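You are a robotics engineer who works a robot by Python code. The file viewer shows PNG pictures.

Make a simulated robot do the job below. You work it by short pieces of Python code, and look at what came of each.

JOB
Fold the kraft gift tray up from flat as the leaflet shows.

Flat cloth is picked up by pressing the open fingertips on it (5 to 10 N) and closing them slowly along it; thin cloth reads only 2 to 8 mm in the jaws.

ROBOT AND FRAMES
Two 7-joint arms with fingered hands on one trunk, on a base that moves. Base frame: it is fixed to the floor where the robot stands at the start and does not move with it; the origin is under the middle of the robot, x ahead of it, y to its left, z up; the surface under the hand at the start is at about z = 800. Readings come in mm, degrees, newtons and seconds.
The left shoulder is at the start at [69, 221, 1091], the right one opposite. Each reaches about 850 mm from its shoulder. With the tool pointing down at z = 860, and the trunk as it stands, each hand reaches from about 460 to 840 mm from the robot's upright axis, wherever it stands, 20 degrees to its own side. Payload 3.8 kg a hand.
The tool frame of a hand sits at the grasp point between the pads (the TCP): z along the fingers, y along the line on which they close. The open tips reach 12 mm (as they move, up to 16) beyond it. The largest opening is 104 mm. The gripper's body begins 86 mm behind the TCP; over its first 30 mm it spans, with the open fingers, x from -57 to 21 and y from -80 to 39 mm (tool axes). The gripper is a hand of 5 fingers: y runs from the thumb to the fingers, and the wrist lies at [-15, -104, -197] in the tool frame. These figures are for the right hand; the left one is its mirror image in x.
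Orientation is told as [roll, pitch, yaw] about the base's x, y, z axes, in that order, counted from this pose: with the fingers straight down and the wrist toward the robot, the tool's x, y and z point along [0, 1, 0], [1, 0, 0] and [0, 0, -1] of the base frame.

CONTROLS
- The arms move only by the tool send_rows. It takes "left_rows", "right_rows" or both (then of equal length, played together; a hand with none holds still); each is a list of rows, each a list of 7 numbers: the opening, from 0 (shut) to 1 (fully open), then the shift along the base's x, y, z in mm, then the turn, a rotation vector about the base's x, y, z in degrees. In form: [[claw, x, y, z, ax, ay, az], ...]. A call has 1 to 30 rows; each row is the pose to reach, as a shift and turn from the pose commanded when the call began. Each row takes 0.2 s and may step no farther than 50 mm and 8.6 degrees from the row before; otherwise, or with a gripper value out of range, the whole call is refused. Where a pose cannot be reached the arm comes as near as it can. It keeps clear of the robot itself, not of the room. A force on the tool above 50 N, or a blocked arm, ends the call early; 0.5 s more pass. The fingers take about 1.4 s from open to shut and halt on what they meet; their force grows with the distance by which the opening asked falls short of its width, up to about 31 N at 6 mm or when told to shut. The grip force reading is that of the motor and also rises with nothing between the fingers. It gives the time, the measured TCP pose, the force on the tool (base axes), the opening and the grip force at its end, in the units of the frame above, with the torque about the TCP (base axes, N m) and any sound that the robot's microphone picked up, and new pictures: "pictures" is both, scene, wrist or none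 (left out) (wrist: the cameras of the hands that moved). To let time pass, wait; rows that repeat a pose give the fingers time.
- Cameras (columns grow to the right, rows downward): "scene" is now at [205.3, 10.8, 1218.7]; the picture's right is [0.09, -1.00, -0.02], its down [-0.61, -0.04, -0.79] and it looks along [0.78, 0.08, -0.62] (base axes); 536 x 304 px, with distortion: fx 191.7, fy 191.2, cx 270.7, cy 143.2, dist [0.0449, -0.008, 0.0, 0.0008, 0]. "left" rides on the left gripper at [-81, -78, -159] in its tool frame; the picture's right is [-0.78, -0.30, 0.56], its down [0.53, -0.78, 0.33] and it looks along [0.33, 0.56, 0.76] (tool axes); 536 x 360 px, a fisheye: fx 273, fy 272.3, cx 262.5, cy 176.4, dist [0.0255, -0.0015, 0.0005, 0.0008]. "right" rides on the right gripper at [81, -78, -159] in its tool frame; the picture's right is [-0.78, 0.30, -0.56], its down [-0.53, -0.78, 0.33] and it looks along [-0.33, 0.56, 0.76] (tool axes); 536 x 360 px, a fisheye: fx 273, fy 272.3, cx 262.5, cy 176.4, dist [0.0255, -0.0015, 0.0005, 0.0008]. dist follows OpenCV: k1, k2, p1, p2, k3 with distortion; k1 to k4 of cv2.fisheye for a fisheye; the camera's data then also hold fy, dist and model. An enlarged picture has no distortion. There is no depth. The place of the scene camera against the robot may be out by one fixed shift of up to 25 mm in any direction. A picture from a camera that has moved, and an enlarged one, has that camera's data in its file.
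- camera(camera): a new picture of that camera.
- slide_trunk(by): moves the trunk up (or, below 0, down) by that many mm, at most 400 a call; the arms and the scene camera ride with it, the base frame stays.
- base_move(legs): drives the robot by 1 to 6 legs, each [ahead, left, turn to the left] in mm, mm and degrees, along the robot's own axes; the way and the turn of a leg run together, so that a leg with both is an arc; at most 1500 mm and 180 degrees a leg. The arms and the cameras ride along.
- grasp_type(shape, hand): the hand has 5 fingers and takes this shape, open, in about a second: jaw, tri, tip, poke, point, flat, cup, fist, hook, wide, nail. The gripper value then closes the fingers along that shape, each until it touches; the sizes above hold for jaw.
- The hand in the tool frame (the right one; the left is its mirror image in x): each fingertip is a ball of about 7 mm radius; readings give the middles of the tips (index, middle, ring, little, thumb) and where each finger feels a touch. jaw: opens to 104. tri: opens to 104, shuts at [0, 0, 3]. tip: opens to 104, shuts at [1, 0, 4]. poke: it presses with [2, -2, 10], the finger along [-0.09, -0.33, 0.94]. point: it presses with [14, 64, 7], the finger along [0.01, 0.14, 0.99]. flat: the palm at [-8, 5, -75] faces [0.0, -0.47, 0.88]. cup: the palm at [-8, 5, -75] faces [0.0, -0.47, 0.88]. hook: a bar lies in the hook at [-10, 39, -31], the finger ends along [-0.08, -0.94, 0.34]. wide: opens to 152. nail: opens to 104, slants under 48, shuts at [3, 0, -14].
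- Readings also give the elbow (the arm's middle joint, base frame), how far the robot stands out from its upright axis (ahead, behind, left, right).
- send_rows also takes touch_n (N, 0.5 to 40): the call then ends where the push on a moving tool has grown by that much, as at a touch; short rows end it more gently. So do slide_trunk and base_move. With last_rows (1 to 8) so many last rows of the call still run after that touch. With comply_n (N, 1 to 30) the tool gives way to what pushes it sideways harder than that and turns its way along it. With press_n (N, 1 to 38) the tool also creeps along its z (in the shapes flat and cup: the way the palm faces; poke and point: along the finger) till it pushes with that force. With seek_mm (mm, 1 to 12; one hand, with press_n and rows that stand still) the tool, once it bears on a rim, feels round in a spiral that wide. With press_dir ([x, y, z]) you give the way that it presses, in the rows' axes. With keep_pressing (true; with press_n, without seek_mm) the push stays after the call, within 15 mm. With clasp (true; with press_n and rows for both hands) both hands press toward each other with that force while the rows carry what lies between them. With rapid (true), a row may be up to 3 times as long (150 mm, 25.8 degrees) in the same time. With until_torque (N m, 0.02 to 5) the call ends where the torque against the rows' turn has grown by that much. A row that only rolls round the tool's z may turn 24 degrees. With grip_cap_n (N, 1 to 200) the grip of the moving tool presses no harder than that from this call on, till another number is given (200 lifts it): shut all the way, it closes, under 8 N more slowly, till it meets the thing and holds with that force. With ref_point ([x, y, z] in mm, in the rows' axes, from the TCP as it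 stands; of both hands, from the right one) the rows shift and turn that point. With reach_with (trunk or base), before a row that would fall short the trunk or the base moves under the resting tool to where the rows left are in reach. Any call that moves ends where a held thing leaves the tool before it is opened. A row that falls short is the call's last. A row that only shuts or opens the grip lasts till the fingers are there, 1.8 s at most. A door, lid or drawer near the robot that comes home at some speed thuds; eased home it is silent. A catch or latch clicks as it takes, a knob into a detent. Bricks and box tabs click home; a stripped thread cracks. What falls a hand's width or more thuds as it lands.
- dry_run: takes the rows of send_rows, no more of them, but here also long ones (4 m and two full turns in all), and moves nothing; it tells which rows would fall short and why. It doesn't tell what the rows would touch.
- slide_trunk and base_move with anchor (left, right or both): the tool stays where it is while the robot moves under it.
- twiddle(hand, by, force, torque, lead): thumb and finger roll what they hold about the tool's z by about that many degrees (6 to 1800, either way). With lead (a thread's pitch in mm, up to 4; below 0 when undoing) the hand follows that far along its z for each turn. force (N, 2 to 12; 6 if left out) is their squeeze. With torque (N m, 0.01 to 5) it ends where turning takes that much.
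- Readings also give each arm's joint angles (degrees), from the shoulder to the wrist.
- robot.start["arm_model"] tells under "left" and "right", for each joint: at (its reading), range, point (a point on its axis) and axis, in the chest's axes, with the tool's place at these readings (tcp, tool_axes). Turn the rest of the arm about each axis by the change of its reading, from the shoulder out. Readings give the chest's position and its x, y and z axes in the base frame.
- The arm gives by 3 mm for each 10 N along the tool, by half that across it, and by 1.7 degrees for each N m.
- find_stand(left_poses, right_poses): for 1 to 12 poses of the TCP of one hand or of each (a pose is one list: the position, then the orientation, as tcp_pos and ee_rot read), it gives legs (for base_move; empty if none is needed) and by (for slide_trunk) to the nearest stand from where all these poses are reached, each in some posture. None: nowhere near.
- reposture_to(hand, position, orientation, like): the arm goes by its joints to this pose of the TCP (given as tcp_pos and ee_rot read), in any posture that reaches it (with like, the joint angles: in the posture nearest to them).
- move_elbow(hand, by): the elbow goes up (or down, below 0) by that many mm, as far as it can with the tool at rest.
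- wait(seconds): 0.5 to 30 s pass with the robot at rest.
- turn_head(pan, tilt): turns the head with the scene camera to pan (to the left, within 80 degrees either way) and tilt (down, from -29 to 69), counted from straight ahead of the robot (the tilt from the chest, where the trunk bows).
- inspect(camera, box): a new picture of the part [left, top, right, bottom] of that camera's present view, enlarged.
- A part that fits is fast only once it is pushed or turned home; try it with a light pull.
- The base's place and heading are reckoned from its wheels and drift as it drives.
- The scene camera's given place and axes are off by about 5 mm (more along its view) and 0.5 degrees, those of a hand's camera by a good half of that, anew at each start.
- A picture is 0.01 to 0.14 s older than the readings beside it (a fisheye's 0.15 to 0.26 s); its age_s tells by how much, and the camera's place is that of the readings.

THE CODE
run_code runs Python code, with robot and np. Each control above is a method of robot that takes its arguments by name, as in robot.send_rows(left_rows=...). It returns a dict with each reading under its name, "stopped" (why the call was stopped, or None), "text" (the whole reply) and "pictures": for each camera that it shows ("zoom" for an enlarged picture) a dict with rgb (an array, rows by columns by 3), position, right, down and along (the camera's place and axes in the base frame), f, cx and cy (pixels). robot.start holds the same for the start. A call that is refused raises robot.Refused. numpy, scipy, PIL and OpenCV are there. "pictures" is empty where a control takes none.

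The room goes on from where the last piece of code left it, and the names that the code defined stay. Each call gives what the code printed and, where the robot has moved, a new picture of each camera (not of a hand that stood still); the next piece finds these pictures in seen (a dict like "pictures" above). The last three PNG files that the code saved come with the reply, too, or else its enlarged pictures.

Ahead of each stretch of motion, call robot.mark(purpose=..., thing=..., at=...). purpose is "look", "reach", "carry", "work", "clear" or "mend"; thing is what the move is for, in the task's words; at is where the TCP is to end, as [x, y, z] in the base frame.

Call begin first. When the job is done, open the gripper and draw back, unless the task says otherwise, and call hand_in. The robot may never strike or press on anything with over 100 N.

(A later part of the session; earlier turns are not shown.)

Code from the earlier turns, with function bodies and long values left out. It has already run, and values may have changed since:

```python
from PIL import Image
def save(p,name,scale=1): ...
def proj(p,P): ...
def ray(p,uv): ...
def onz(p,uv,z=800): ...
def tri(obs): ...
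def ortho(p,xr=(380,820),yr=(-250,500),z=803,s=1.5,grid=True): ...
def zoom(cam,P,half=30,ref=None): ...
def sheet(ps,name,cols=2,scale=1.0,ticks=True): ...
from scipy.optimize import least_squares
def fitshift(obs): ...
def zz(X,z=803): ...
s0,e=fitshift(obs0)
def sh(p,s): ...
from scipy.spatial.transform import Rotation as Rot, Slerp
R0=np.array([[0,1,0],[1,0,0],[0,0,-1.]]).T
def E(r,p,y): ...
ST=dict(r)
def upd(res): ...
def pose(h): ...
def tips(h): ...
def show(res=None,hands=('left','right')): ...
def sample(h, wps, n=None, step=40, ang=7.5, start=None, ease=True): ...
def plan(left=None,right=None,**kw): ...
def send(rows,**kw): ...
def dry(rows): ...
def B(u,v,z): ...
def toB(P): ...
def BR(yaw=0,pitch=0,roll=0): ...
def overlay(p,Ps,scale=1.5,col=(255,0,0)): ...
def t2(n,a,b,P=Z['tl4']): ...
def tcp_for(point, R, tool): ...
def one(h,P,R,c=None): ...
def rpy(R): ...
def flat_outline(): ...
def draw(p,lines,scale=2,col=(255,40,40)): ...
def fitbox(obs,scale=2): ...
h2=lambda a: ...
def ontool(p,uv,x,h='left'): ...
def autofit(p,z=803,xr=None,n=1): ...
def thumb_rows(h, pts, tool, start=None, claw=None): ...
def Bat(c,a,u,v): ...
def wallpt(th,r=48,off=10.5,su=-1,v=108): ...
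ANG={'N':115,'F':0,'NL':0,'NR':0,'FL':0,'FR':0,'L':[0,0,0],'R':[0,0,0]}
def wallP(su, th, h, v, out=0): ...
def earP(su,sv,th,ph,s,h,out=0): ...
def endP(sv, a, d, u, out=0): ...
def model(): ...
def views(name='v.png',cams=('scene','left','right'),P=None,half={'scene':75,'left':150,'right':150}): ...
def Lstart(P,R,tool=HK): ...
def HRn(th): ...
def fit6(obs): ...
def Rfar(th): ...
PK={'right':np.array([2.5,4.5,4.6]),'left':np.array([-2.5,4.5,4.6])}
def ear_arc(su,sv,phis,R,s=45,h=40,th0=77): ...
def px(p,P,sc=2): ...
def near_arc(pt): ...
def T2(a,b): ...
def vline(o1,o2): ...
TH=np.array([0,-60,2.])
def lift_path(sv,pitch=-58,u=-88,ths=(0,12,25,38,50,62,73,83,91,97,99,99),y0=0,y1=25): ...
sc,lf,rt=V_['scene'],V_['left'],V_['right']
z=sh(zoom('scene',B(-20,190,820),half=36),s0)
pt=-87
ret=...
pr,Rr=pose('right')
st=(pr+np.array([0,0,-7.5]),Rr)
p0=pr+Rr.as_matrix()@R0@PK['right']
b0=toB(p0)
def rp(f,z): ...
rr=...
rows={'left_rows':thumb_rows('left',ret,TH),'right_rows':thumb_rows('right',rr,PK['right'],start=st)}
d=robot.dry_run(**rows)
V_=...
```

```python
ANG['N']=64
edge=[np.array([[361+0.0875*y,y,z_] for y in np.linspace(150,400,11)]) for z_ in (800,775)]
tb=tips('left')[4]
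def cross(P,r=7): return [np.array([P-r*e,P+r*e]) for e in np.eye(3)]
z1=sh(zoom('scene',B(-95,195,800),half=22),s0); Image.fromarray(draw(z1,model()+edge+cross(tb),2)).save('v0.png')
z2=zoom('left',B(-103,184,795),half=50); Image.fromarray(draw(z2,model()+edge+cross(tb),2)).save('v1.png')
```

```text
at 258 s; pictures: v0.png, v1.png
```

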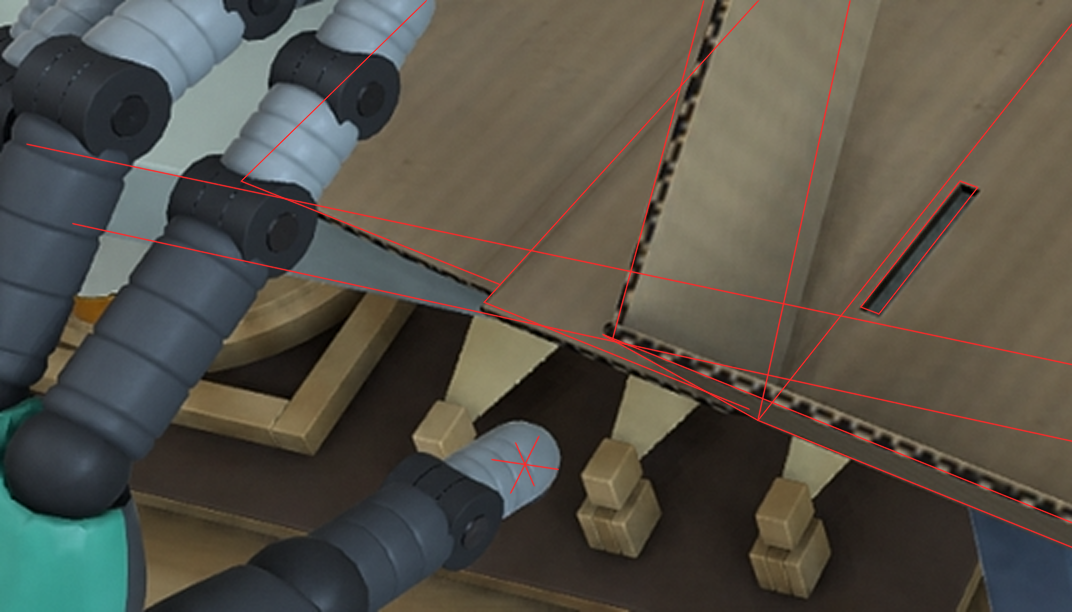

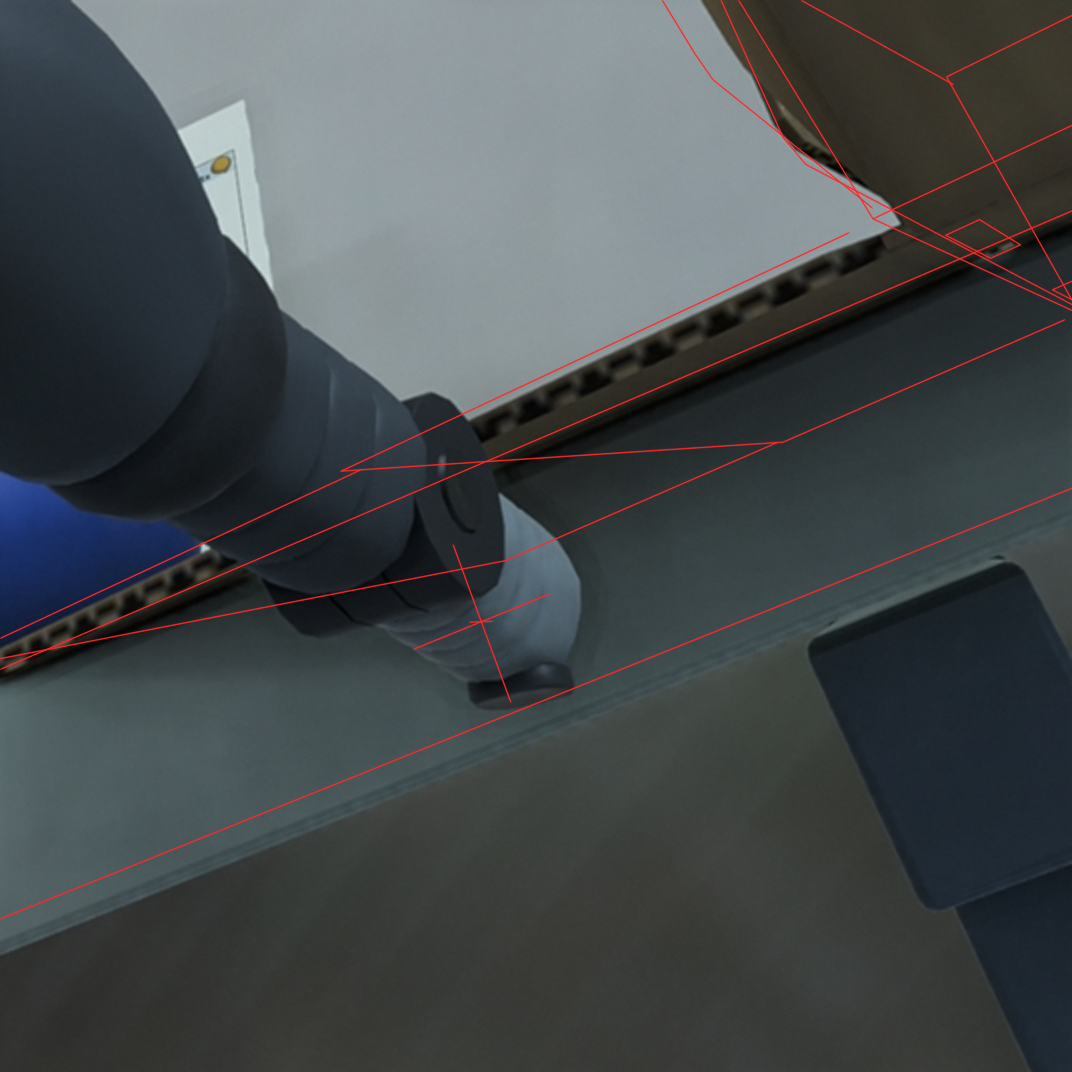

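```python
THm=np.array([-0.5,-59.1,2.2])
Rh=BR(-3,-87)
a1=[(B(-114,184,781),Rh),(B(-104,184,780),Rh),(B(-96,184,780),Rh),(B(-93,184,781),Rh)]
robot.mark(purpose='mend',thing='left end wall of the kraft gift tray',at=list(tcp_for(*a1[-1],THm)))
res=send({'left_rows':thumb_rows('left',a1,THm)},touch_n=2.5)
print(toB(tips('left')).round(1)[4])
def lift2(sv,ths,u=-93,d=47):
    L=[]
    for th in ths:
        yaw=np.interp(th,[15,75],[3,25]); pitch=np.interp(th,[25,90],[-87,-74])
        w=np.clip((70-th)/45,0,1)
        L.append((B(*(endP(sv,[th,0,0],d,u,3+7.5+w)-w*np.array([0,0,3.]))),BR(-sv*yaw,pitch)))
    return L
if res['stopped'] is None:
    l1=lift2(1,(0,6,14,23,32,40,45))
    robot.mark(purpose='work',thing='left end wall of the kraft gift tray',at=list(tcp_for(*l1[-1],THm)))
    res=send({'left_rows':thumb_rows('left',l1,THm)}); print(toB(tips('left')).round(1)[4],ST['left_fingertips'])
    ANG['L']=[45,0,0]
V_=views()
```

```text
stopped: None | t 259.8
   right_touch: [[5.3, 4.6, 11.2], -, -, -, -]
   left joints allow a turn about the tool's z of: [280.0, -20.0]
left [375.9, 264.8, 842.9] [0.9, -87.0, -18.9] F [0.0, -0.5, 0.4] T [0.02, 0.02, 0.02] w 101.3 gf 0.0 elb [-118.4, 243.3, 807.7] q [-7.6, -0.5, 17.6, 103.6, 147.6, -51.2, -132.7]
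right [435.5, 101.3, 814.7] [-0.3, 0.1, 37.5] F [1.9, 2.1, 16.5] T [0.16, -0.04, -0.03] w 0.0 gf 0.1 elb [221.9, -270.8, 1005.4] q [83.8, 18.4, -81.8, 90.0, -128.8, 61.8, -142.5]
[-92.1 185.6 782.8]
stopped: None | t 261.7
   left_touch: [-, -, -, -, [-3.9, -49.6, -8.9]]
   right_touch: [[4.7, 6.3, 10.7], -, -, -, -]
   left joints allow a turn about the tool's z of: [140.0, -100.0]
left [375.9, 258.4, 883.9] [-1.4, -83.2, -27.7] F [-1.9, -0.1, -6.0] T [0.06, 0.07, 0.01] w 99.0 gf 0.1 elb [-121.9, 307.4, 815.4] q [-8.3, 12.1, 15.7, 109.8, 147.0, -45.9, -118.5]
right [434.4, 102.1, 813.9] [-0.3, 0.2, 37.5] F [-0.4, 0.7, 16.9] T [0.13, -0.02, -0.01] w 0.0 gf 0.0 elb [221.9, -270.8, 1005.4] q [83.8, 18.5, -81.9, 90.1, -128.7, 61.9, -142.5]
[-95.5 180.8 824.9] [[-5.9, 56.5, 3.3], [10.5, 58.8, 4.4], [26.9, 59.8, 0.4], [42.4, 56.2, -17.9], [0.0, -59.3, 1.2]]
at 262 s; pictures: scene, left, v0.png, v1.png, v2.png
```

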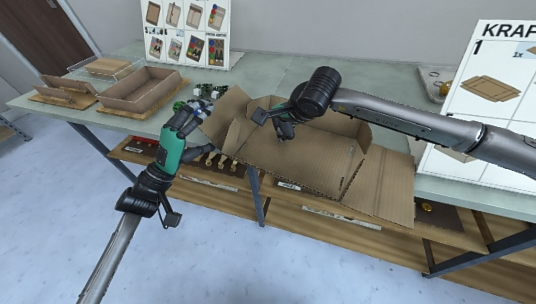

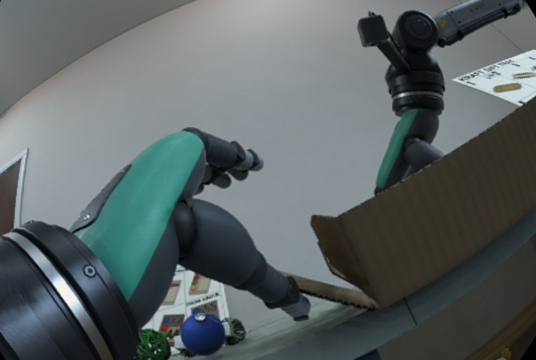

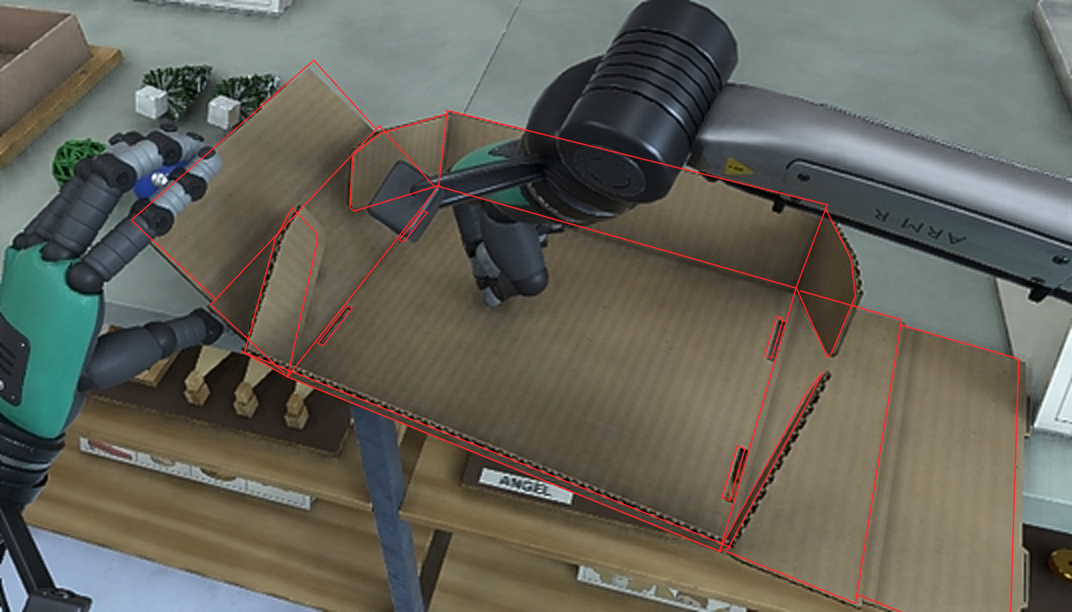

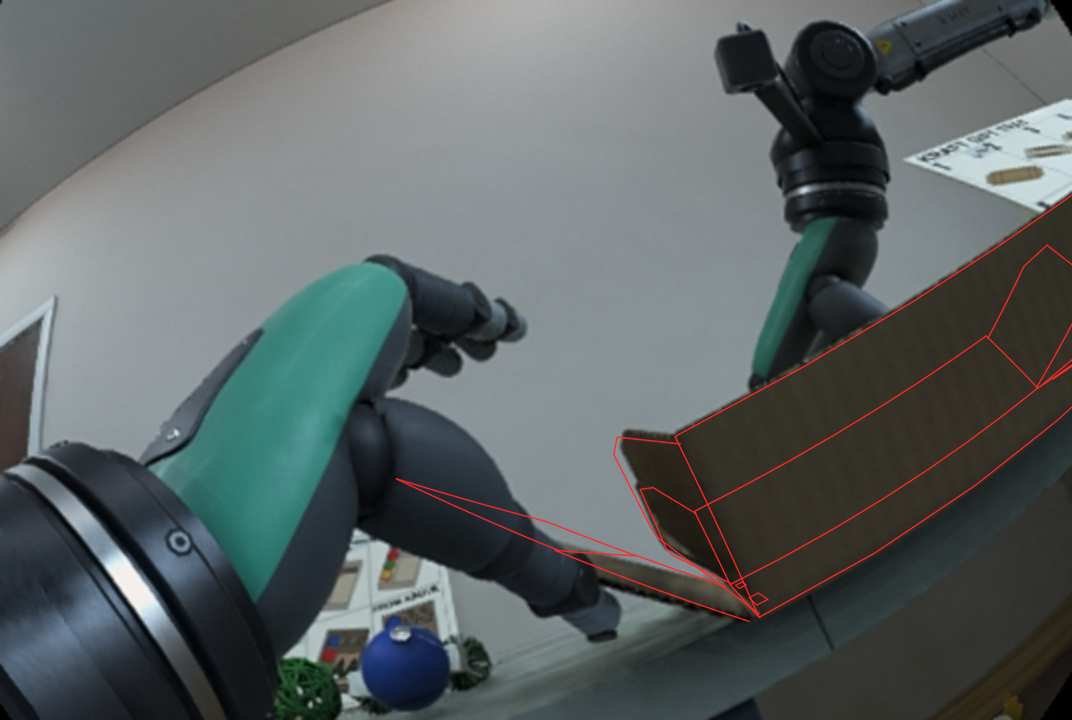

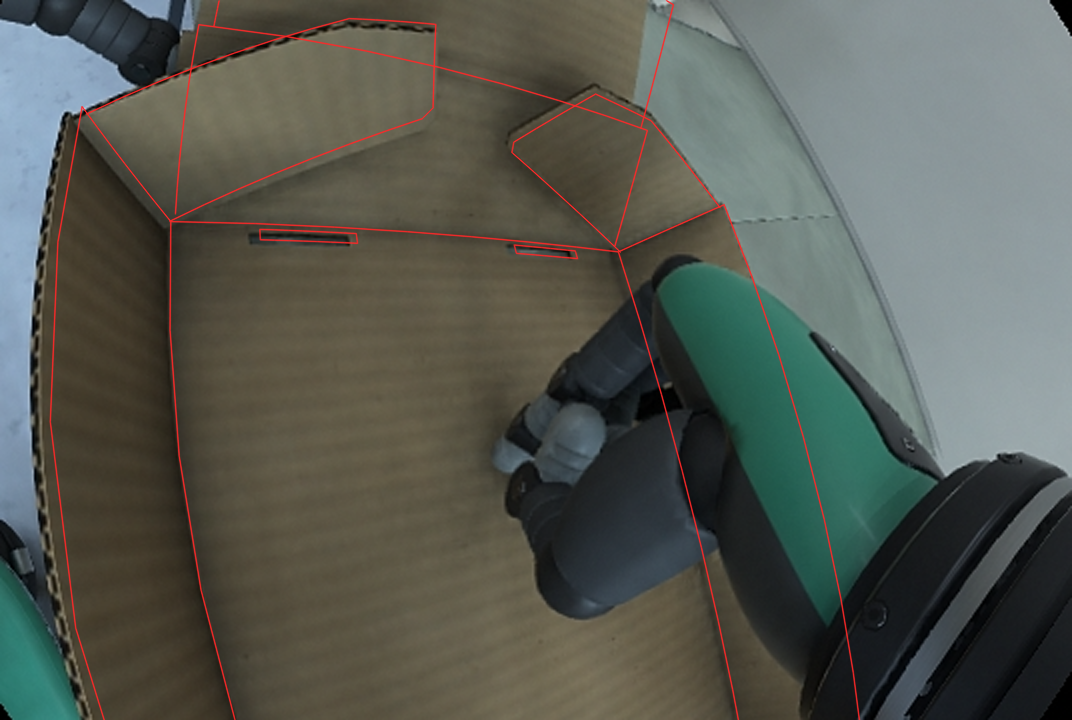

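```python
robot.mark(purpose='work',thing='left end wall of the kraft gift tray',at=list(B(-75,130,930)))
res=send({'right_rows':[[1,0,0,0,0,0,0]]*2},press_n=22,keep_pressing=True)
def lift3(sv,L):
    out=[]
    for th,d_,u in L:
        yaw=np.interp(th,[15,75],[3,25]); pitch=np.interp(th,[25,90],[-87,-74]); w=np.clip((70-th)/45,0,1)
        out.append((B(*(endP(sv,[th,0,0],d_,u,3+7.5+w)-w*np.array([0,0,3.]))),BR(-sv*yaw,pitch)))
    return out
l2=lift3(1,((50,50,-90),(57,55,-86),(65,60,-83),(73,64,-81),(81,67,-80),(88,68,-80),(94,68,-80),(98,67,-80),(100,66,-80),(100,66,-80)))
st=(tcp_for(*l1[-1],THm),l1[-1][1])
rows={'left_rows':thumb_rows('left',l2,THm,start=st)}
d=robot.dry_run(**rows); print(d['text'])
if 'every row is in reach' in d['text']:
    res=send(rows); print(toB(tips('left')).round(1)[4],ST['left_fingertips'])
    ANG['L']=[98,0,0]; ANG['NL']=ANG['FL']=105
    V_=views()
```

```text
stopped: None | t 262.7
   left_touch: [-, -, -, -, [-2.8, -50.2, -9.3]]
   right_touch: [[4.7, 5.7, 11.3], -, -, -, -]
   right joints allow a turn about the tool's z of: [110.0, -20.0]
left [374.3, 257.9, 884.2] [0.6, -83.4, -29.5] F [0.5, 1.4, -2.5] T [0.12, -0.08, -0.03] w 98.7 gf 0.0 elb [-120.2, 303.0, 812.6] q [-8.0, 12.0, 15.7, 109.6, 147.1, -46.1, -118.8]
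right [433.9, 101.8, 814.0] [-0.2, -0.1, 37.7] F [1.3, -0.3, 20.6] T [0.14, -0.05, -0.02] w 0.0 gf 0.1 elb [221.9, -272.2, 1005.8] q [83.7, 18.7, -81.8, 90.3, -128.7, 61.6, -142.6]
every row is in reach
left fingertips at the last pose, as now bent (base frame): [[396.0, 190.0, 980.0], [408.0, 202.0, 981.0], [415.0, 217.0, 983.0], [412.0, 241.0, 985.0], [375.0, 217.0, 870.0]]
stopped: None | t 265.2
   left_touch: [-, -, -, -, [-4.7, -57.6, 4.3]]
   right_touch: [[5.0, 7.3, 10.6], -, -, -, -]
   left joints allow a turn about the tool's z of: [230.0, -80.0]
left [384.5, 207.3, 926.9] [0.8, -74.1, -40.7] F [1.3, 1.3, -0.2] T [0.16, -0.04, -0.02] w 98.9 gf 0.1 elb [-100.7, 370.7, 835.5] q [-5.0, 26.2, 9.9, 118.1, 137.3, -35.1, -98.4]
right [434.1, 101.3, 813.9] [-0.1, -0.2, 37.8] F [-0.1, -0.8, 23.5] T [0.16, -0.04, -0.04] w 0.0 gf 0.1 elb [220.5, -272.8, 1006.2] q [83.6, 18.8, -81.8, 90.4, -128.6, 61.5, -142.6]
[-80.3 138.1 870.2] [[-5.9, 56.5, 3.3], [10.5, 58.8, 4.4], [26.9, 59.8, 0.4], [42.4, 56.2, -17.9], [-0.1, -58.2, 2.7]]
at 265 s; pictures: scene, left, v0.png, v1.png, v2.png
```

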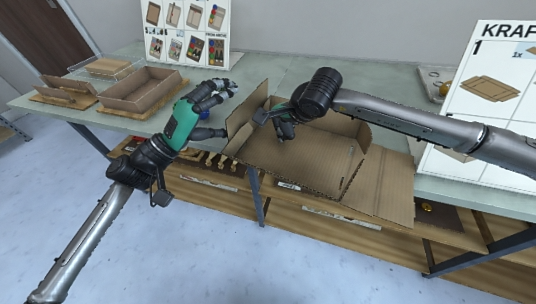

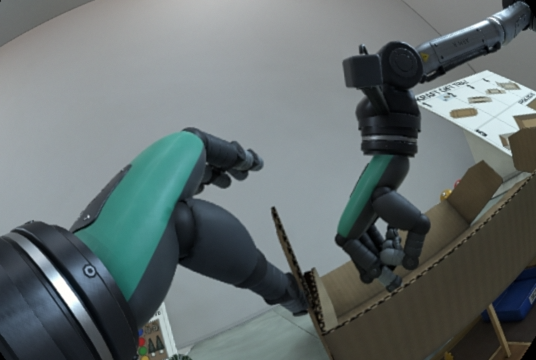

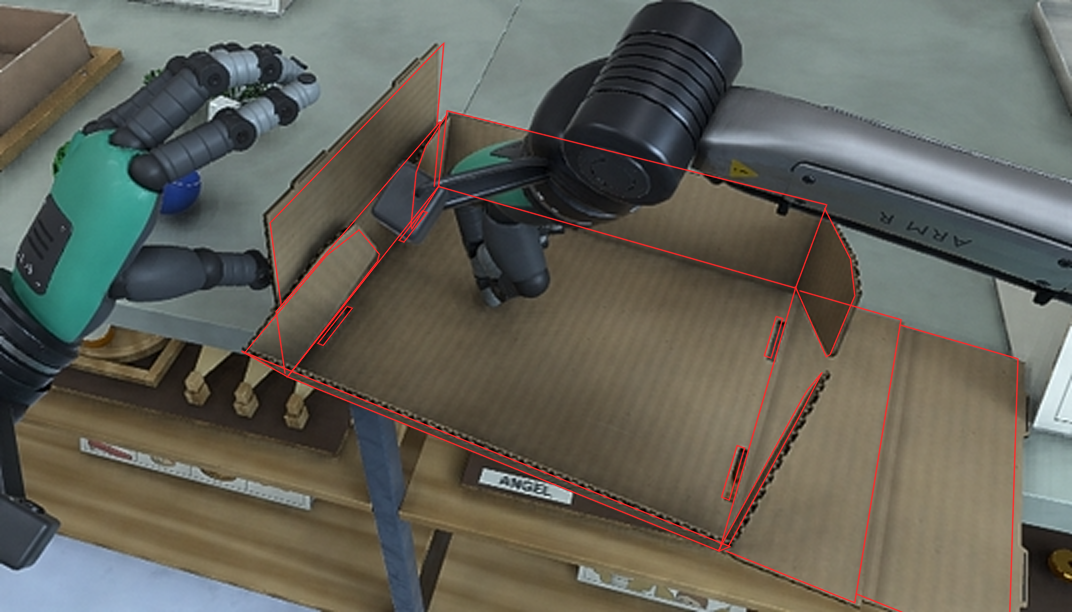

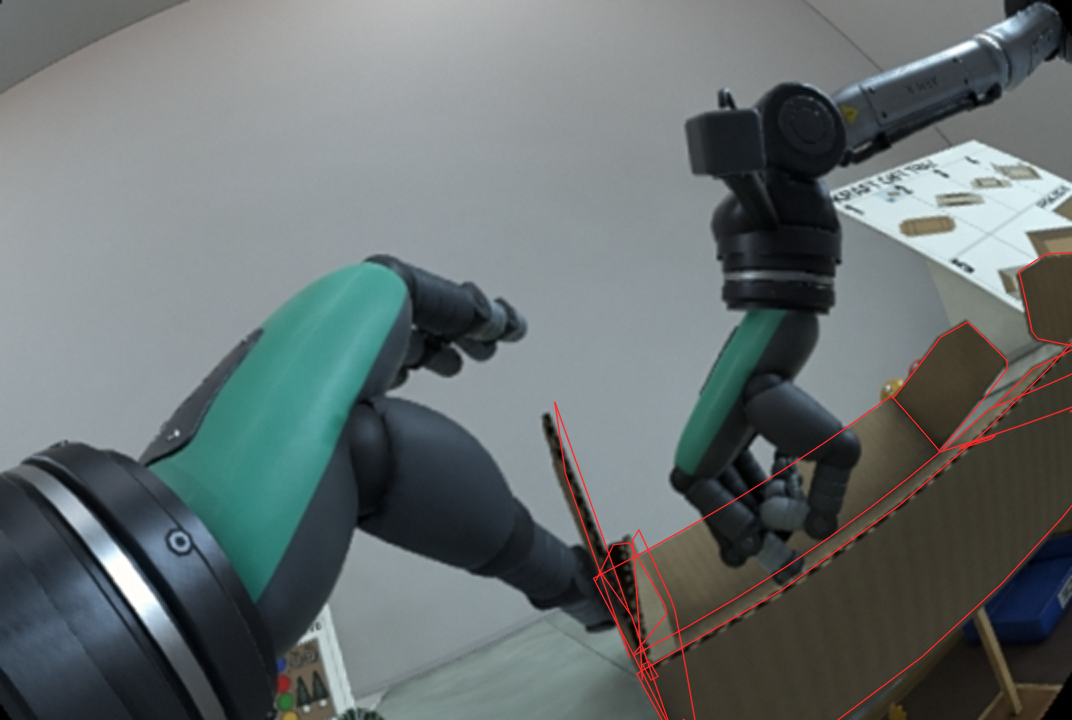

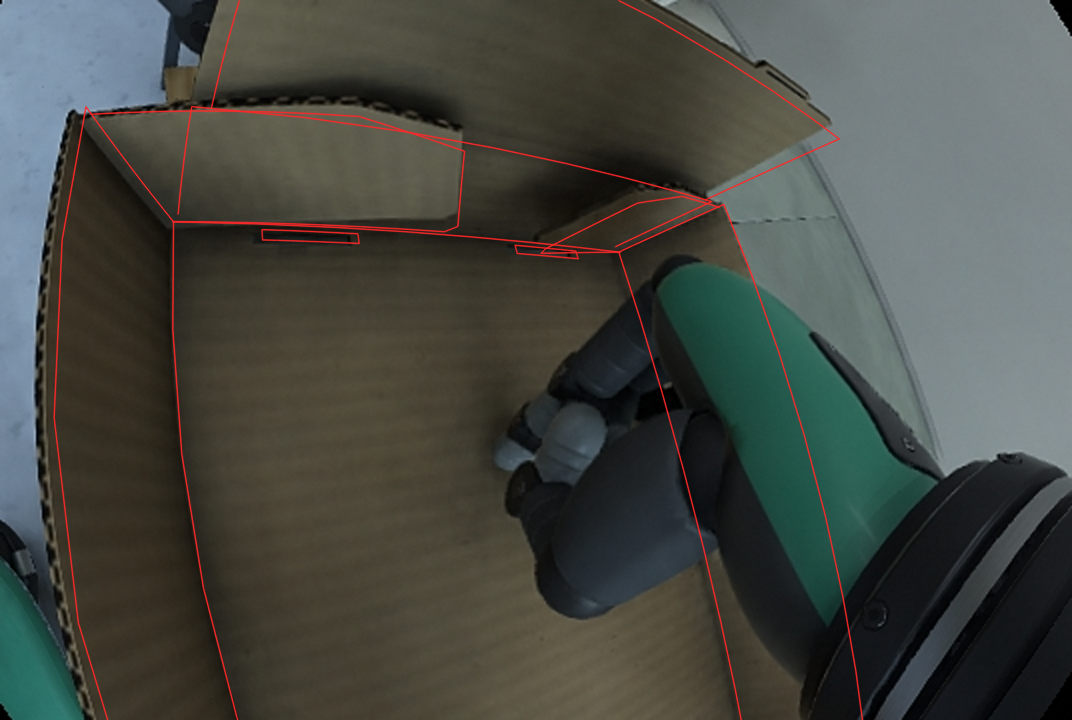

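```python
AM=robot.start['arm_model']
for k,v in AM['right'].items(): print(k,v)
print({k:v for k,v in ST.items() if 'chest' in k or 'trunk' in k or 'stand' in k})
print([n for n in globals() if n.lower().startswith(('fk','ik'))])
```

```text
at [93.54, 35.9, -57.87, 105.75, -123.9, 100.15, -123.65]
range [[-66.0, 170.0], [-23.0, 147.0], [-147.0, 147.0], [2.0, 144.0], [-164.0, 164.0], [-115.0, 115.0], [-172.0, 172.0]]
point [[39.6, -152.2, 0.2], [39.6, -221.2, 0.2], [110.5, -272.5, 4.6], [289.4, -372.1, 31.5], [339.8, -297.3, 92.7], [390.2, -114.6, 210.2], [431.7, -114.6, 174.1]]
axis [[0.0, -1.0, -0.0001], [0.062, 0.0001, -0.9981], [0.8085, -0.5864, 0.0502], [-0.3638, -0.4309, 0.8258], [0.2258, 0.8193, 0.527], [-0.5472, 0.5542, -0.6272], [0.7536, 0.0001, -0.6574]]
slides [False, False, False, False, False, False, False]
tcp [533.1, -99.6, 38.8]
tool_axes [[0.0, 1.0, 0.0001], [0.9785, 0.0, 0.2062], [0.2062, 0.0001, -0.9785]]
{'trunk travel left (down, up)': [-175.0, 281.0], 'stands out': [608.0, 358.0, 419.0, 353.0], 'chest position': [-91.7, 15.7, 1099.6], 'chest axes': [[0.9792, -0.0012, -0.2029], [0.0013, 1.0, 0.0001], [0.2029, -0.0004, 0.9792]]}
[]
at 265 s; pictures: none, as the robot has not moved
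```

```python
def fk(h,q):
    M=AM[h]; Rc=np.array(ST['chest axes']).T; pc=np.array(ST['chest position'])
    R=np.eye(3); t=np.zeros(3); pts=[]
    for a,p,q0,qi in zip(M['axis'],M['point'],M['at'],q):
        p=np.array(p); a=np.array(a)/np.linalg.norm(a); pts.append(pc+Rc@(R@p+t))
        Ri=Rot.from_rotvec(a*np.radians(qi-q0)).as_matrix(); t=R@(p-Ri@p)+t; R=R@Ri
    T=Rc@R@np.array(M['tool_axes']).T
    return pc+Rc@(R@np.array(M['tcp'])+t),Rot.from_matrix(T@R0.T),np.array(pts)
for h in ('left','right'):
    p,R,pts=fk(h,ST[h+'_joint angles']); print(h,p.round(1),pose(h)[0],np.degrees((R*pose(h)[1].inv()).magnitude()).round(2),pts.round(0).tolist())
def ik(h,P,R,q0,w=0.02,fix=None):
    rg=np.array(AM[h]['range']); q0=np.clip(q0,rg[:,0]+1,rg[:,1]-1)
    def f(q):
        p,Q,_=fk(h,q); e=np.r_[p-P,4*np.degrees((Q*R.inv()).as_rotvec()),w*(q-q0)]
        return np.r_[e,q[2]-fix] if fix is not None else e
    r=least_squares(f,q0,bounds=(rg[:,0],rg[:,1])); return r.x,np.linalg.norm(r.fun[:6])
FT=np.array([0,27,4.])
tests={'under':(B(-60,-255,780),BR(90,-80)),'up':(B(-40,-149,905),BR(90,-87)),'mid':(B(-30,-105,890),BR(90,-45)),'down':(B(-30,-122,835),BR(90,0))}
for n,(P,R) in tests.items():
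    T=tcp_for(P,R,FT)
    for j3 in (-80,-50,-20,10):
        o=[]
        for seed in ([60,30,j3,100,-130,70,-150],[60,30,j3,100,50,-70,30],[30,40,j3,100,120,-70,-60],[30,40,j3,100,-60,70,120]):
            q,e=ik('right',T,R,np.array(seed,float),fix=j3)
            if e<2 and not any(np.abs(q-x).max()<5 for x in o): o.append(q)
        print(n,j3,[(q.round(0).tolist(),fk('right',q)[2][3].round(0).tolist()) for q in o])
```

```text
left [384.5 208.3 927.6] [384.5 207.3 926.9] 0.13 [[-53.0, 168.0, 1092.0], [-53.0, 237.0, 1092.0], [-75.0, 275.0, 1016.0], [-99.0, 370.0, 835.0], [10.0, 376.0, 832.0], [227.0, 360.0, 881.0], [266.0, 327.0, 901.0]]
right [432.5 101.8 813.8] [434.1 101.3 813.9] 0.23 [[-53.0, -137.0, 1092.0], [-53.0, -206.0, 1092.0], [26.0, -234.0, 1066.0], [220.0, -272.0, 1007.0], [282.0, -183.0, 1002.0], [359.0, 26.0, 1011.0], [385.0, 46.0, 967.0]]
under -80 [([42.0, 57.0, -80.0, 72.0, -158.0, -89.0, -147.0], [42.0, -436.0, 937.0]), ([42.0, 57.0, -80.0, 72.0, 22.0, 89.0, 33.0], [42.0, -436.0, 937.0])]
under -50 [([23.0, 52.0, -50.0, 72.0, 6.0, 87.0, 43.0], [5.0, -423.0, 904.0])]
under -20 [([10.0, 39.0, -20.0, 72.0, -16.0, 88.0, 57.0], [-31.0, -383.0, 859.0]), ([10.0, 39.0, -20.0, 72.0, 164.0, -88.0, -123.0], [-31.0, -383.0, 859.0])]
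under 10 [([8.0, 17.0, 10.0, 72.0, 134.0, -98.0, -106.0], [-41.0, -297.0, 813.0]), ([8.0, 17.0, 10.0, 72.0, -46.0, 98.0, 74.0], [-41.0, -297.0, 813.0])]
up -80 [([53.0, 57.0, -80.0, 92.0, -149.0, -72.0, -149.0], [70.0, -436.0, 959.0]), ([53.0, 57.0, -80.0, 92.0, 31.0, 72.0, 32.0], [70.0, -436.0, 959.0])]
up -50 [([33.0, 53.0, -54.0, 93.0, -164.0, -67.0, -138.0], [35.0, -424.0, 917.0]), ([31.0, 52.0, -50.0, 92.0, 13.0, 67.0, 44.0], [31.0, -420.0, 910.0])]
up -20 [([14.0, 34.0, -20.0, 92.0, 164.0, -67.0, -115.0], [-13.0, -360.0, 845.0]), ([15.0, 34.0, -20.0, 92.0, -16.0, 67.0, 65.0], [-13.0, -360.0, 845.0])]
up 10 [([12.0, 1.0, 10.0, 92.0, 125.0, -85.0, -91.0], [-24.0, -218.0, 800.0]), ([12.0, 2.0, 10.0, 92.0, -55.0, 84.0, 89.0], [-25.0, -219.0, 800.0])]
mid -80 [([70.0, 68.0, -80.0, 111.0, -11.0, 30.0, 77.0], [67.0, -465.0, 1024.0])]
mid -50 [([45.0, 63.0, -50.0, 111.0, 145.0, -35.0, -85.0], [47.0, -454.0, 973.0]), ([45.0, 63.0, -50.0, 111.0, -35.0, 35.0, 95.0], [47.0, -454.0, 973.0])]
mid -20 [([24.0, 44.0, -20.0, 111.0, 115.0, -50.0, -66.0], [20.0, -403.0, 887.0]), ([24.0, 44.0, -20.0, 111.0, -65.0, 50.0, 114.0], [20.0, -403.0, 887.0])]
mid 10 [([20.0, -1.0, 10.0, 111.0, 79.0, -90.0, -61.0], [17.0, -206.0, 807.0]), ([20.0, -1.0, 10.0, 111.0, -101.0, 90.0, 119.0], [17.0, -207.0, 807.0])]
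down -80 [([85.0, 56.0, -80.0, 113.0, 94.0, -55.0, -24.0], [126.0, -433.0, 1043.0]), ([85.0, 56.0, -80.0, 113.0, -86.0, 55.0, 156.0], [126.0, -433.0, 1043.0])]
down -50 [([59.0, 49.0, -50.0, 113.0, 82.0, -71.0, -25.0], [114.0, -411.0, 965.0]), ([59.0, 49.0, -50.0, 113.0, -98.0, 71.0, 156.0], [113.0, -412.0, 965.0])]
down -20 [([38.0, 25.0, -20.0, 113.0, 62.0, -96.0, -33.0], [93.0, -318.0, 863.0]), ([38.0, 25.0, -20.0, 113.0, -118.0, 96.0, 147.0], [92.0, -318.0, 863.0])]
down 10 []
at 265 s; pictures: none, as the robot has not moved
```

```python
def handpts(h,p,R,op=1.0):
    sx=1 if h=='right' else -1; y=7+52*op
    L=[(6,y,4),(-11,y,4),(-28,y,0),(-43,y,-19),(0,-y,2),(10,30,-80),(-50,25,-85),(10,-45,-60),(10,-75,-110),(-45,-75,-110),(81,-78,-159),(-15,-104,-197)]
    return p+(R.as_matrix()@R0@(np.array(L,float)*[sx,1,1]).T).T
LA,LB=np.array([391,-215,800.]),np.array([543,-232,1064.])
def leafdist(X):
    e1=LB-LA; L1=np.linalg.norm(e1); e1=e1/L1; e2=np.array([-0.0875,-1,0]); e2=e2-e1*(e1@e2); e2/=np.linalg.norm(e2)
    d=X-LA; a=np.clip(d@e1,0,L1); b=np.clip(d@e2,0,420); return np.linalg.norm(d-a[:,None]*e1-b[:,None]*e2,axis=1)
q_now=np.array(ST['right_joint angles'])
for S in (B(-40,-50,960),B(-80,-90,980),B(-100,-130,990)):
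  qs,e=ik('right',S,E(0,0,38),q_now)
  for T,R in ((B(-110,-320,880),BR(78,-55)),(B(-90,-315,830),BR(80,-65))):
    qe,e2=ik('right',T,R,np.array([25,40,-20,85,130,-70,-90.]),fix=-20)
    print('start',S.round(0),qs.round(0),round(e,1),'end',T.round(0),qe.round(0),round(e2,1))
    for t in np.linspace(0,1,7):
        p,Q,J=fk('right',qs+(qe-qs)*t); H=handpts('right',p,Q,0)
        print('   ',p.round(0),'leaf',leafdist(H).min().round(0),'minz',H[:,2].min().round(0),'maxy',H[:,1].max().round(0))
```

```text
start [364.  24. 960.] [  93.   36.  -70.  115. -113.   77. -141.] 0.0 end [ 227. -219.  880.] [-32.  43.  29. 121. 145. -61. -95.] 14.5
    [364.  24. 960.] leaf 234.0 minz 956.0 maxy 50.0
    [ 241.  108. 1046.] leaf 267.0 minz 1014.0 maxy 117.0
    [ 305.   34. 1190.] leaf 207.0 minz 1065.0 maxy 49.0
    [ 455. -124. 1140.] leaf 78.0 minz 991.0 maxy -82.0
    [ 484. -222.  944.] leaf 9.0 minz 852.0 maxy -179.0
    [ 372. -222.  822.] leaf 22.0 minz 818.0 maxy -207.0
    [ 234. -213.  873.] leaf 148.0 minz 866.0 maxy -204.0
start [364.  24. 960.] [  93.   36.  -70.  115. -113.   77. -141.] 0.0 end [ 247. -219.  830.] [ -23.   52.    9.  105.  164.  -66. -117.] 10.5
    [364.  24. 960.] leaf 234.0 minz 956.0 maxy 50.0
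    [ 256.  102. 1031.] leaf 248.0 minz 998.0 maxy 111.0
    [ 347.   35. 1151.] leaf 170.0 minz 1037.0 maxy 50.0
    [ 502. -117. 1058.] leaf 35.0 minz 940.0 maxy -82.0
    [ 494. -206.  835.] leaf 17.0 minz 789.0 maxy -164.0
    [ 357. -198.  737.] leaf 26.0 minz 733.0 maxy -189.0
    [ 253. -216.  824.] leaf 109.0 minz 801.0 maxy -208.0
start [315.  -4. 980.] [  94.   43.  -67.  127. -109.   81. -137.] 0.0 end [ 227. -219.  880.] [-32.  43.  29. 121. 145. -61. -95.] 14.5
    [315.  -4. 980.] leaf 234.0 minz 976.0 maxy 22.0
    [ 189.   79. 1062.] leaf 302.0 minz 1030.0 maxy 89.0
    [ 247.   23. 1214.] leaf 248.0 minz 1094.0 maxy 36.0
    [ 416. -118. 1183.] leaf 113.0 minz 1030.0 maxy -81.0
    [ 473. -212.  984.] leaf 21.0 minz 881.0 maxy -171.0
    [ 372. -216.  841.] leaf 32.0 minz 837.0 maxy -202.0
    [ 234. -213.  873.] leaf 148.0 minz 866.0 maxy -204.0
start [315.  -4. 980.] [  94.   43.  -67.  127. -109.   81. -137.] 0.0 end [ 247. -219.  830.] [ -23.   52.    9.  105.  164.  -66. -117.] 10.5
    [315.  -4. 980.] leaf 234.0 minz 976.0 maxy 22.0
    [ 204.   74. 1050.] leaf 282.0 minz 1018.0 maxy 84.0
    [ 293.   24. 1183.] leaf 210.0 minz 1069.0 maxy 37.0
    [ 472. -114. 1105.] leaf 65.0 minz 978.0 maxy -81.0
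    [ 491. -199.  874.] leaf 3.0 minz 817.0 maxy -161.0
    [ 360. -194.  754.] leaf 16.0 minz 750.0 maxy -185.0
    [ 253. -216.  824.] leaf 109.0 minz 801.0 maxy -208.0
start [286. -38. 990.] [  95.   52.  -63.  134. -104.   81. -137.] 0.0 end [ 227. -219.  880.] [-32.  43.  29. 121. 145. -61. -95.] 14.5
    [286. -38. 990.] leaf 229.0 minz 986.0 maxy -11.0
    [ 163.   52. 1069.] leaf 322.0 minz 1039.0 maxy 62.0
    [ 217.   10. 1225.] leaf 272.0 minz 1112.0 maxy 22.0
    [ 392. -117. 1205.] leaf 138.0 minz 1053.0 maxy -84.0
    [ 464. -207. 1007.] leaf 42.0 minz 900.0 maxy -168.0
    [ 371. -212.  853.] leaf 40.0 minz 849.0 maxy -199.0
    [ 234. -213.  873.] leaf 148.0 minz 866.0 maxy -204.0
start [286. -38. 990.] [  95.   52.  -63.  134. -104.   81. -137.] 0.0 end [ 247. -219.  830.] [ -23.   52.    9.  105.  164.  -66. -117.] 10.5
    [286. -38. 990.] leaf 229.0 minz 986.0 maxy -11.0
    [ 178.   47. 1061.] leaf 302.0 minz 1030.0 maxy 57.0
    [ 266.    8. 1199.] leaf 235.0 minz 1089.0 maxy 21.0
    [ 453. -118. 1131.] leaf 87.0 minz 1004.0 maxy -88.0
    [ 486. -199.  898.] leaf 17.0 minz 837.0 maxy -162.0
    [ 361. -194.  767.] leaf 19.0 minz 763.0 maxy -185.0
    [ 253. -216.  824.] leaf 109.0 minz 801.0 maxy -208.0
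at 265 s; pictures: none, as the robot has not moved
```

```python
for S in (B(-40,-50,950),B(-80,-100,960)):
  qs,e=ik('right',S,E(0,0,25),q_now)
  for T,R in ((B(-110,-320,860),BR(88,-65)),(B(-90,-320,820),BR(90,-72))):
    qe,e2=ik('right',T,R,np.array([25,50,-50,85,-10,70,60.]),fix=-50)
    print('start',S.round(0),qs.round(0),round(e,1),'end',T.round(0),qe.round(0),round(e2,1))
    for t in np.linspace(0,1,9):
        p,Q,J=fk('right',qs+(qe-qs)*t); H=handpts('right',p,Q,0)
        print('   ',p.round(0),toB(p).round(0),'leaf',leafdist(H).min().round(0),'minz',H[:,2].min().round(0),'maxy',H[:,1].max().round(0),'minx',H[:,0].min().round(0))
q=np.array([25,50,-50,85,-10,70,60.])
for P,R in ((B(-62,-290,780),BR(90,-75)),(B(-62,-255,780),BR(90,-75)),(B(-55,-235,860),BR(90,-80)),(B(-35,-149,905),BR(90,-87)),(B(-30,-125,902),BR(90,-65)),(B(-30,-105,890),BR(90,-45)),(B(-30,-95,870),BR(90,-20)),(B(-30,-95,845),BR(90,0)),(B(-30,-95,835),BR(90,10)),(B(50,-122,835),BR(100,0))):
    T=tcp_for(P,R,FT); o=[]
    for j3 in (-60,-40):
        q,e=ik('right',T,R,q,fix=j3); o.append((q.round(0).tolist(),round(e,1)))
    print(o,leafdist(handpts('right',T,R,.4)).min().round(0))
```

```text
start [364.  24. 950.] [  93.   34.  -72.  117. -121.   84. -125.] 0.0 end [ 227. -219.  860.] [ 13.  95. -50. 110.  25.  74.  32.] 0.0
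    [364.  24. 950.] [-40. -50. 950.] leaf 228.0 minz 946.0 maxy 64.0 minx 259.0
    [310.   3. 891.] [-87. -84. 891.] leaf 176.0 minz 879.0 maxy 22.0 minx 292.0
    [261. -14. 865.] [-130. -113.  865.] leaf 158.0 minz 852.0 maxy -7.0 minx 249.0
    [228. -33. 858.] [-157. -140.  858.] leaf 131.0 minz 837.0 maxy -28.0 minx 200.0
    [212. -58. 858.] [-166. -169.  858.] leaf 67.0 minz 825.0 maxy -54.0 minx 174.0
    [207. -90. 858.] [-163. -201.  858.] leaf 106.0 minz 798.0 maxy -85.0 minx 159.0
    [ 208. -129.  858.] [-151. -238.  858.] leaf 152.0 minz 782.0 maxy -122.0 minx 153.0
    [ 214. -172.  858.] [-134. -278.  858.] leaf 147.0 minz 808.0 maxy -165.0 minx 129.0
    [ 227. -219.  860.] [-110. -320.  860.] leaf 145.0 minz 839.0 maxy -211.0 minx 97.0
start [364.  24. 950.] [  93.   34.  -72.  117. -121.   84. -125.] 0.0 end [ 246. -224.  820.] [ 16.  78. -50.  94.  16.  81.  39.] 0.0
    [364.  24. 950.] [-40. -50. 950.] leaf 228.0 minz 946.0 maxy 64.0 minx 259.0
    [319.  10. 893.] [-81. -76. 893.] leaf 179.0 minz 881.0 maxy 30.0 minx 298.0
    [278.  -3. 863.] [-117.  -98.  863.] leaf 157.0 minz 850.0 maxy 4.0 minx 265.0
    [252. -18. 850.] [-138. -120.  850.] leaf 134.0 minz 831.0 maxy -13.0 minx 223.0
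    [239. -42. 842.] [-144. -146.  842.] leaf 51.0 minz 812.0 maxy -38.0 minx 203.0
    [235. -74. 834.] [-139. -178.  834.] leaf 78.0 minz 774.0 maxy -69.0 minx 192.0
    [ 235. -116.  826.] [-128. -218.  826.] leaf 102.0 minz 747.0 maxy -109.0 minx 185.0
    [ 239. -166.  821.] [-112. -266.  821.] leaf 103.0 minz 759.0 maxy -159.0 minx 163.0
    [ 246. -224.  820.] [ -90. -320.  820.] leaf 109.0 minz 782.0 maxy -217.0 minx 122.0
start [313. -14. 960.] [  93.   43.  -69.  131. -117.   86. -122.] 0.0 end [ 227. -219.  860.] [ 13.  95. -50. 110.  25.  74.  32.] 0.0
    [313. -14. 960.] [ -80. -100.  960.] leaf 219.0 minz 956.0 maxy 26.0 minx 208.0
    [262. -28. 906.] [-125. -126.  906.] leaf 184.0 minz 895.0 maxy -5.0 minx 245.0
    [217. -37. 884.] [-166. -147.  884.] leaf 183.0 minz 871.0 maxy -31.0 minx 205.0
    [189. -48. 880.] [-190. -165.  880.] leaf 155.0 minz 860.0 maxy -43.0 minx 163.0
    [180. -65. 881.] [-195. -184.  881.] leaf 99.0 minz 849.0 maxy -61.0 minx 147.0
    [184. -91. 880.] [-184. -208.  880.] leaf 123.0 minz 819.0 maxy -87.0 minx 140.0
    [ 194. -126.  875.] [-165. -239.  875.] leaf 164.0 minz 798.0 maxy -120.0 minx 142.0
    [ 209. -169.  868.] [-140. -277.  868.] leaf 154.0 minz 816.0 maxy -162.0 minx 127.0
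    [ 227. -219.  860.] [-110. -320.  860.] leaf 145.0 minz 839.0 maxy -211.0 minx 97.0
start [313. -14. 960.] [  93.   43.  -69.  131. -117.   86. -122.] 0.0 end [ 246. -224.  820.] [ 16.  78. -50.  94.  16.  81.  39.] 0.0
    [313. -14. 960.] [ -80. -100.  960.] leaf 219.0 minz 956.0 maxy 26.0 minx 208.0
    [272. -22. 908.] [-117. -118.  908.] leaf 183.0 minz 897.0 maxy 2.0 minx 252.0
    [237. -27. 883.] [-150. -132.  883.] leaf 175.0 minz 871.0 maxy -21.0 minx 225.0
    [217. -36. 872.] [-167. -146.  872.] leaf 147.0 minz 855.0 maxy -31.0 minx 190.0
    [211. -52. 865.] [-168. -163.  865.] leaf 73.0 minz 836.0 maxy -49.0 minx 179.0
    [215. -79. 856.] [-157. -188.  856.] leaf 86.0 minz 796.0 maxy -74.0 minx 176.0
    [ 224. -116.  844.] [-139. -222.  844.] leaf 112.0 minz 763.0 maxy -110.0 minx 175.0
    [ 234. -165.  831.] [-117. -266.  831.] leaf 107.0 minz 767.0 maxy -158.0 minx 161.0
    [ 246. -224.  820.] [ -90. -320.  820.] leaf 109.0 minz 782.0 maxy -217.0 minx 122.0
[([28.0, 61.0, -60.0, 74.0, 12.0, 87.0, 40.0], np.float64(0.0)), ([16.0, 56.0, -40.0, 74.0, 1.0, 86.0, 47.0], np.float64(0.0))] 73.0
[([29.0, 59.0, -60.0, 77.0, 11.0, 82.0, 39.0], np.float64(0.0)), ([17.0, 54.0, -40.0, 77.0, -1.0, 81.0, 47.0], np.float64(0.0))] 68.0
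[([32.0, 65.0, -60.0, 90.0, 18.0, 77.0, 40.0], np.float64(0.0)), ([18.0, 60.0, -40.0, 90.0, 8.0, 75.0, 47.0], np.float64(0.0))] 75.0
[([39.0, 54.0, -60.0, 91.0, 20.0, 68.0, 40.0], np.float64(0.0)), ([25.0, 47.0, -40.0, 91.0, 5.0, 66.0, 50.0], np.float64(0.0))] 39.0
[([45.0, 63.0, -60.0, 103.0, 7.0, 46.0, 54.0], np.float64(0.0)), ([30.0, 57.0, -40.0, 103.0, -10.0, 46.0, 66.0], np.float64(0.0))] 57.0
[([53.0, 65.0, -60.0, 111.0, -26.0, 33.0, 89.0], np.float64(0.0)), ([37.0, 59.0, -40.0, 111.0, -44.0, 38.0, 102.0], np.float64(0.0))] 78.0
[([64.0, 59.0, -60.0, 114.0, -77.0, 45.0, 142.0], np.float64(0.0)), ([48.0, 51.0, -40.0, 114.0, -87.0, 55.0, 144.0], np.float64(0.0))] 105.0
[([69.0, 47.0, -60.0, 111.0, -96.0, 67.0, 159.0], np.float64(0.0)), ([53.0, 38.0, -40.0, 111.0, -106.0, 80.0, 157.0], np.float64(0.0))] 127.0
[([71.0, 40.0, -60.0, 107.0, -102.0, 79.0, 164.0], np.float64(0.0)), ([55.0, 29.0, -40.0, 107.0, -115.0, 93.0, 159.0], np.float64(0.0))] 141.0
[([74.0, 41.0, -60.0, 87.0, -84.0, 74.0, 131.0], np.float64(0.0)), ([62.0, 33.0, -40.0, 87.0, -98.0, 85.0, 131.0], np.float64(0.0))] 50.0
at 265 s; pictures: none, as the robot has not moved
```

```python
st=(tcp_for(*l2[-1],THm),l2[-1][1])
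Rk=l2[-1][1]
def fp(th,d_,u): return B(*endP(1,[th,0,0],d_,u,10.5))
rel=[(fp(93,66,-80),Rk),(fp(80,65,-81),Rk),(fp(67,65,-84),Rk),(fp(56,65,-91),Rk),(B(-106,193,848),Rk),(B(-124,196,852),BR(-25,-73)),(B(-139,194,864),BR(-25,-70)),(B(-149,188,880),BR(-25,-65)),(B(-155,180,896),BR(-25,-59)),(B(-158,172,909),BR(-25,-53)),(B(-159,165,918),BR(-25,-48)),(B(-159,161,922),BR(-25,-45)),(B(-159,160,923),BR(-25,-44))]
pr,Rr=pose('right'); str_=(pr+np.array([0,0,-11.]),Rr); p0=pr+Rr.as_matrix()@R0@PK['right']; b0=toB(p0)
def rp(u,v,z,y): return (B(u,v,z),E(0,0,y))
hold=(p0+np.array([0,0,-11.]),Rr)
rr=[hold]*5+[(p0+np.array([0,0,2.]),Rr),rp(8,46,840,37),rp(0,35,878,35),rp(-14,12,914,33),rp(-32,-18,946,30),rp(-50,-50,970,27),rp(-64,-77,984,25),rp(-70,-88,987,25)]
rows={'left_rows':thumb_rows('left',rel,THm,start=st),'right_rows':thumb_rows('right',rr,PK['right'],start=str_)}
d=robot.dry_run(**rows); print(d['text'])
if 'every row is in reach' in d['text']:
    robot.mark(purpose='clear',thing='left end wall of the kraft gift tray',at=list(tcp_for(*rel[-1],THm)))
    res=send(rows)
    ANG['L']=[50,0,0]; ANG['NL']=ANG['FL']=77
    V_=views()
```

```text
every row is in reach
left fingertips at the last pose, as now bent (base frame): [[365.0, 199.0, 1002.0], [377.0, 211.0, 1002.0], [385.0, 225.0, 1005.0], [384.0, 247.0, 1016.0], [305.0, 257.0, 923.0]]
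right fingertips at the last pose, as now bent (base frame): [[326.0, -8.0, 983.0], [326.0, -20.0, 1034.0], [330.0, -35.0, 1043.0], [334.0, -47.0, 1049.0], [320.0, -6.0, 1028.0]]
stopped: None | t 269.2
   left joints allow a turn about the tool's z of: [190.0, 0.0]
   right joints allow a turn about the tool's z of: [330.0, -30.0]
left [336.7, 232.9, 964.6] [0.1, -44.2, -40.0] F [-0.2, 0.1, 0.9] T [0.0, 0.0, 0.01] w 96.7 gf 0.1 elb [-115.0, 514.5, 1025.1] q [-46.9, 67.0, 51.9, 138.4, 118.5, -15.7, -43.7]
right [329.9, -9.0, 987.2] [-0.4, 1.1, 24.9] F [0.3, 0.9, -1.1] T [0.01, 0.01, 0.01] w 0.0 gf 0.1 elb [196.2, -369.8, 1083.8] q [97.5, 39.6, -67.4, 124.8, -112.3, 89.1, -124.2]
at 272 s; pictures: scene, right, left, v0.png, v1.png, v2.png
```

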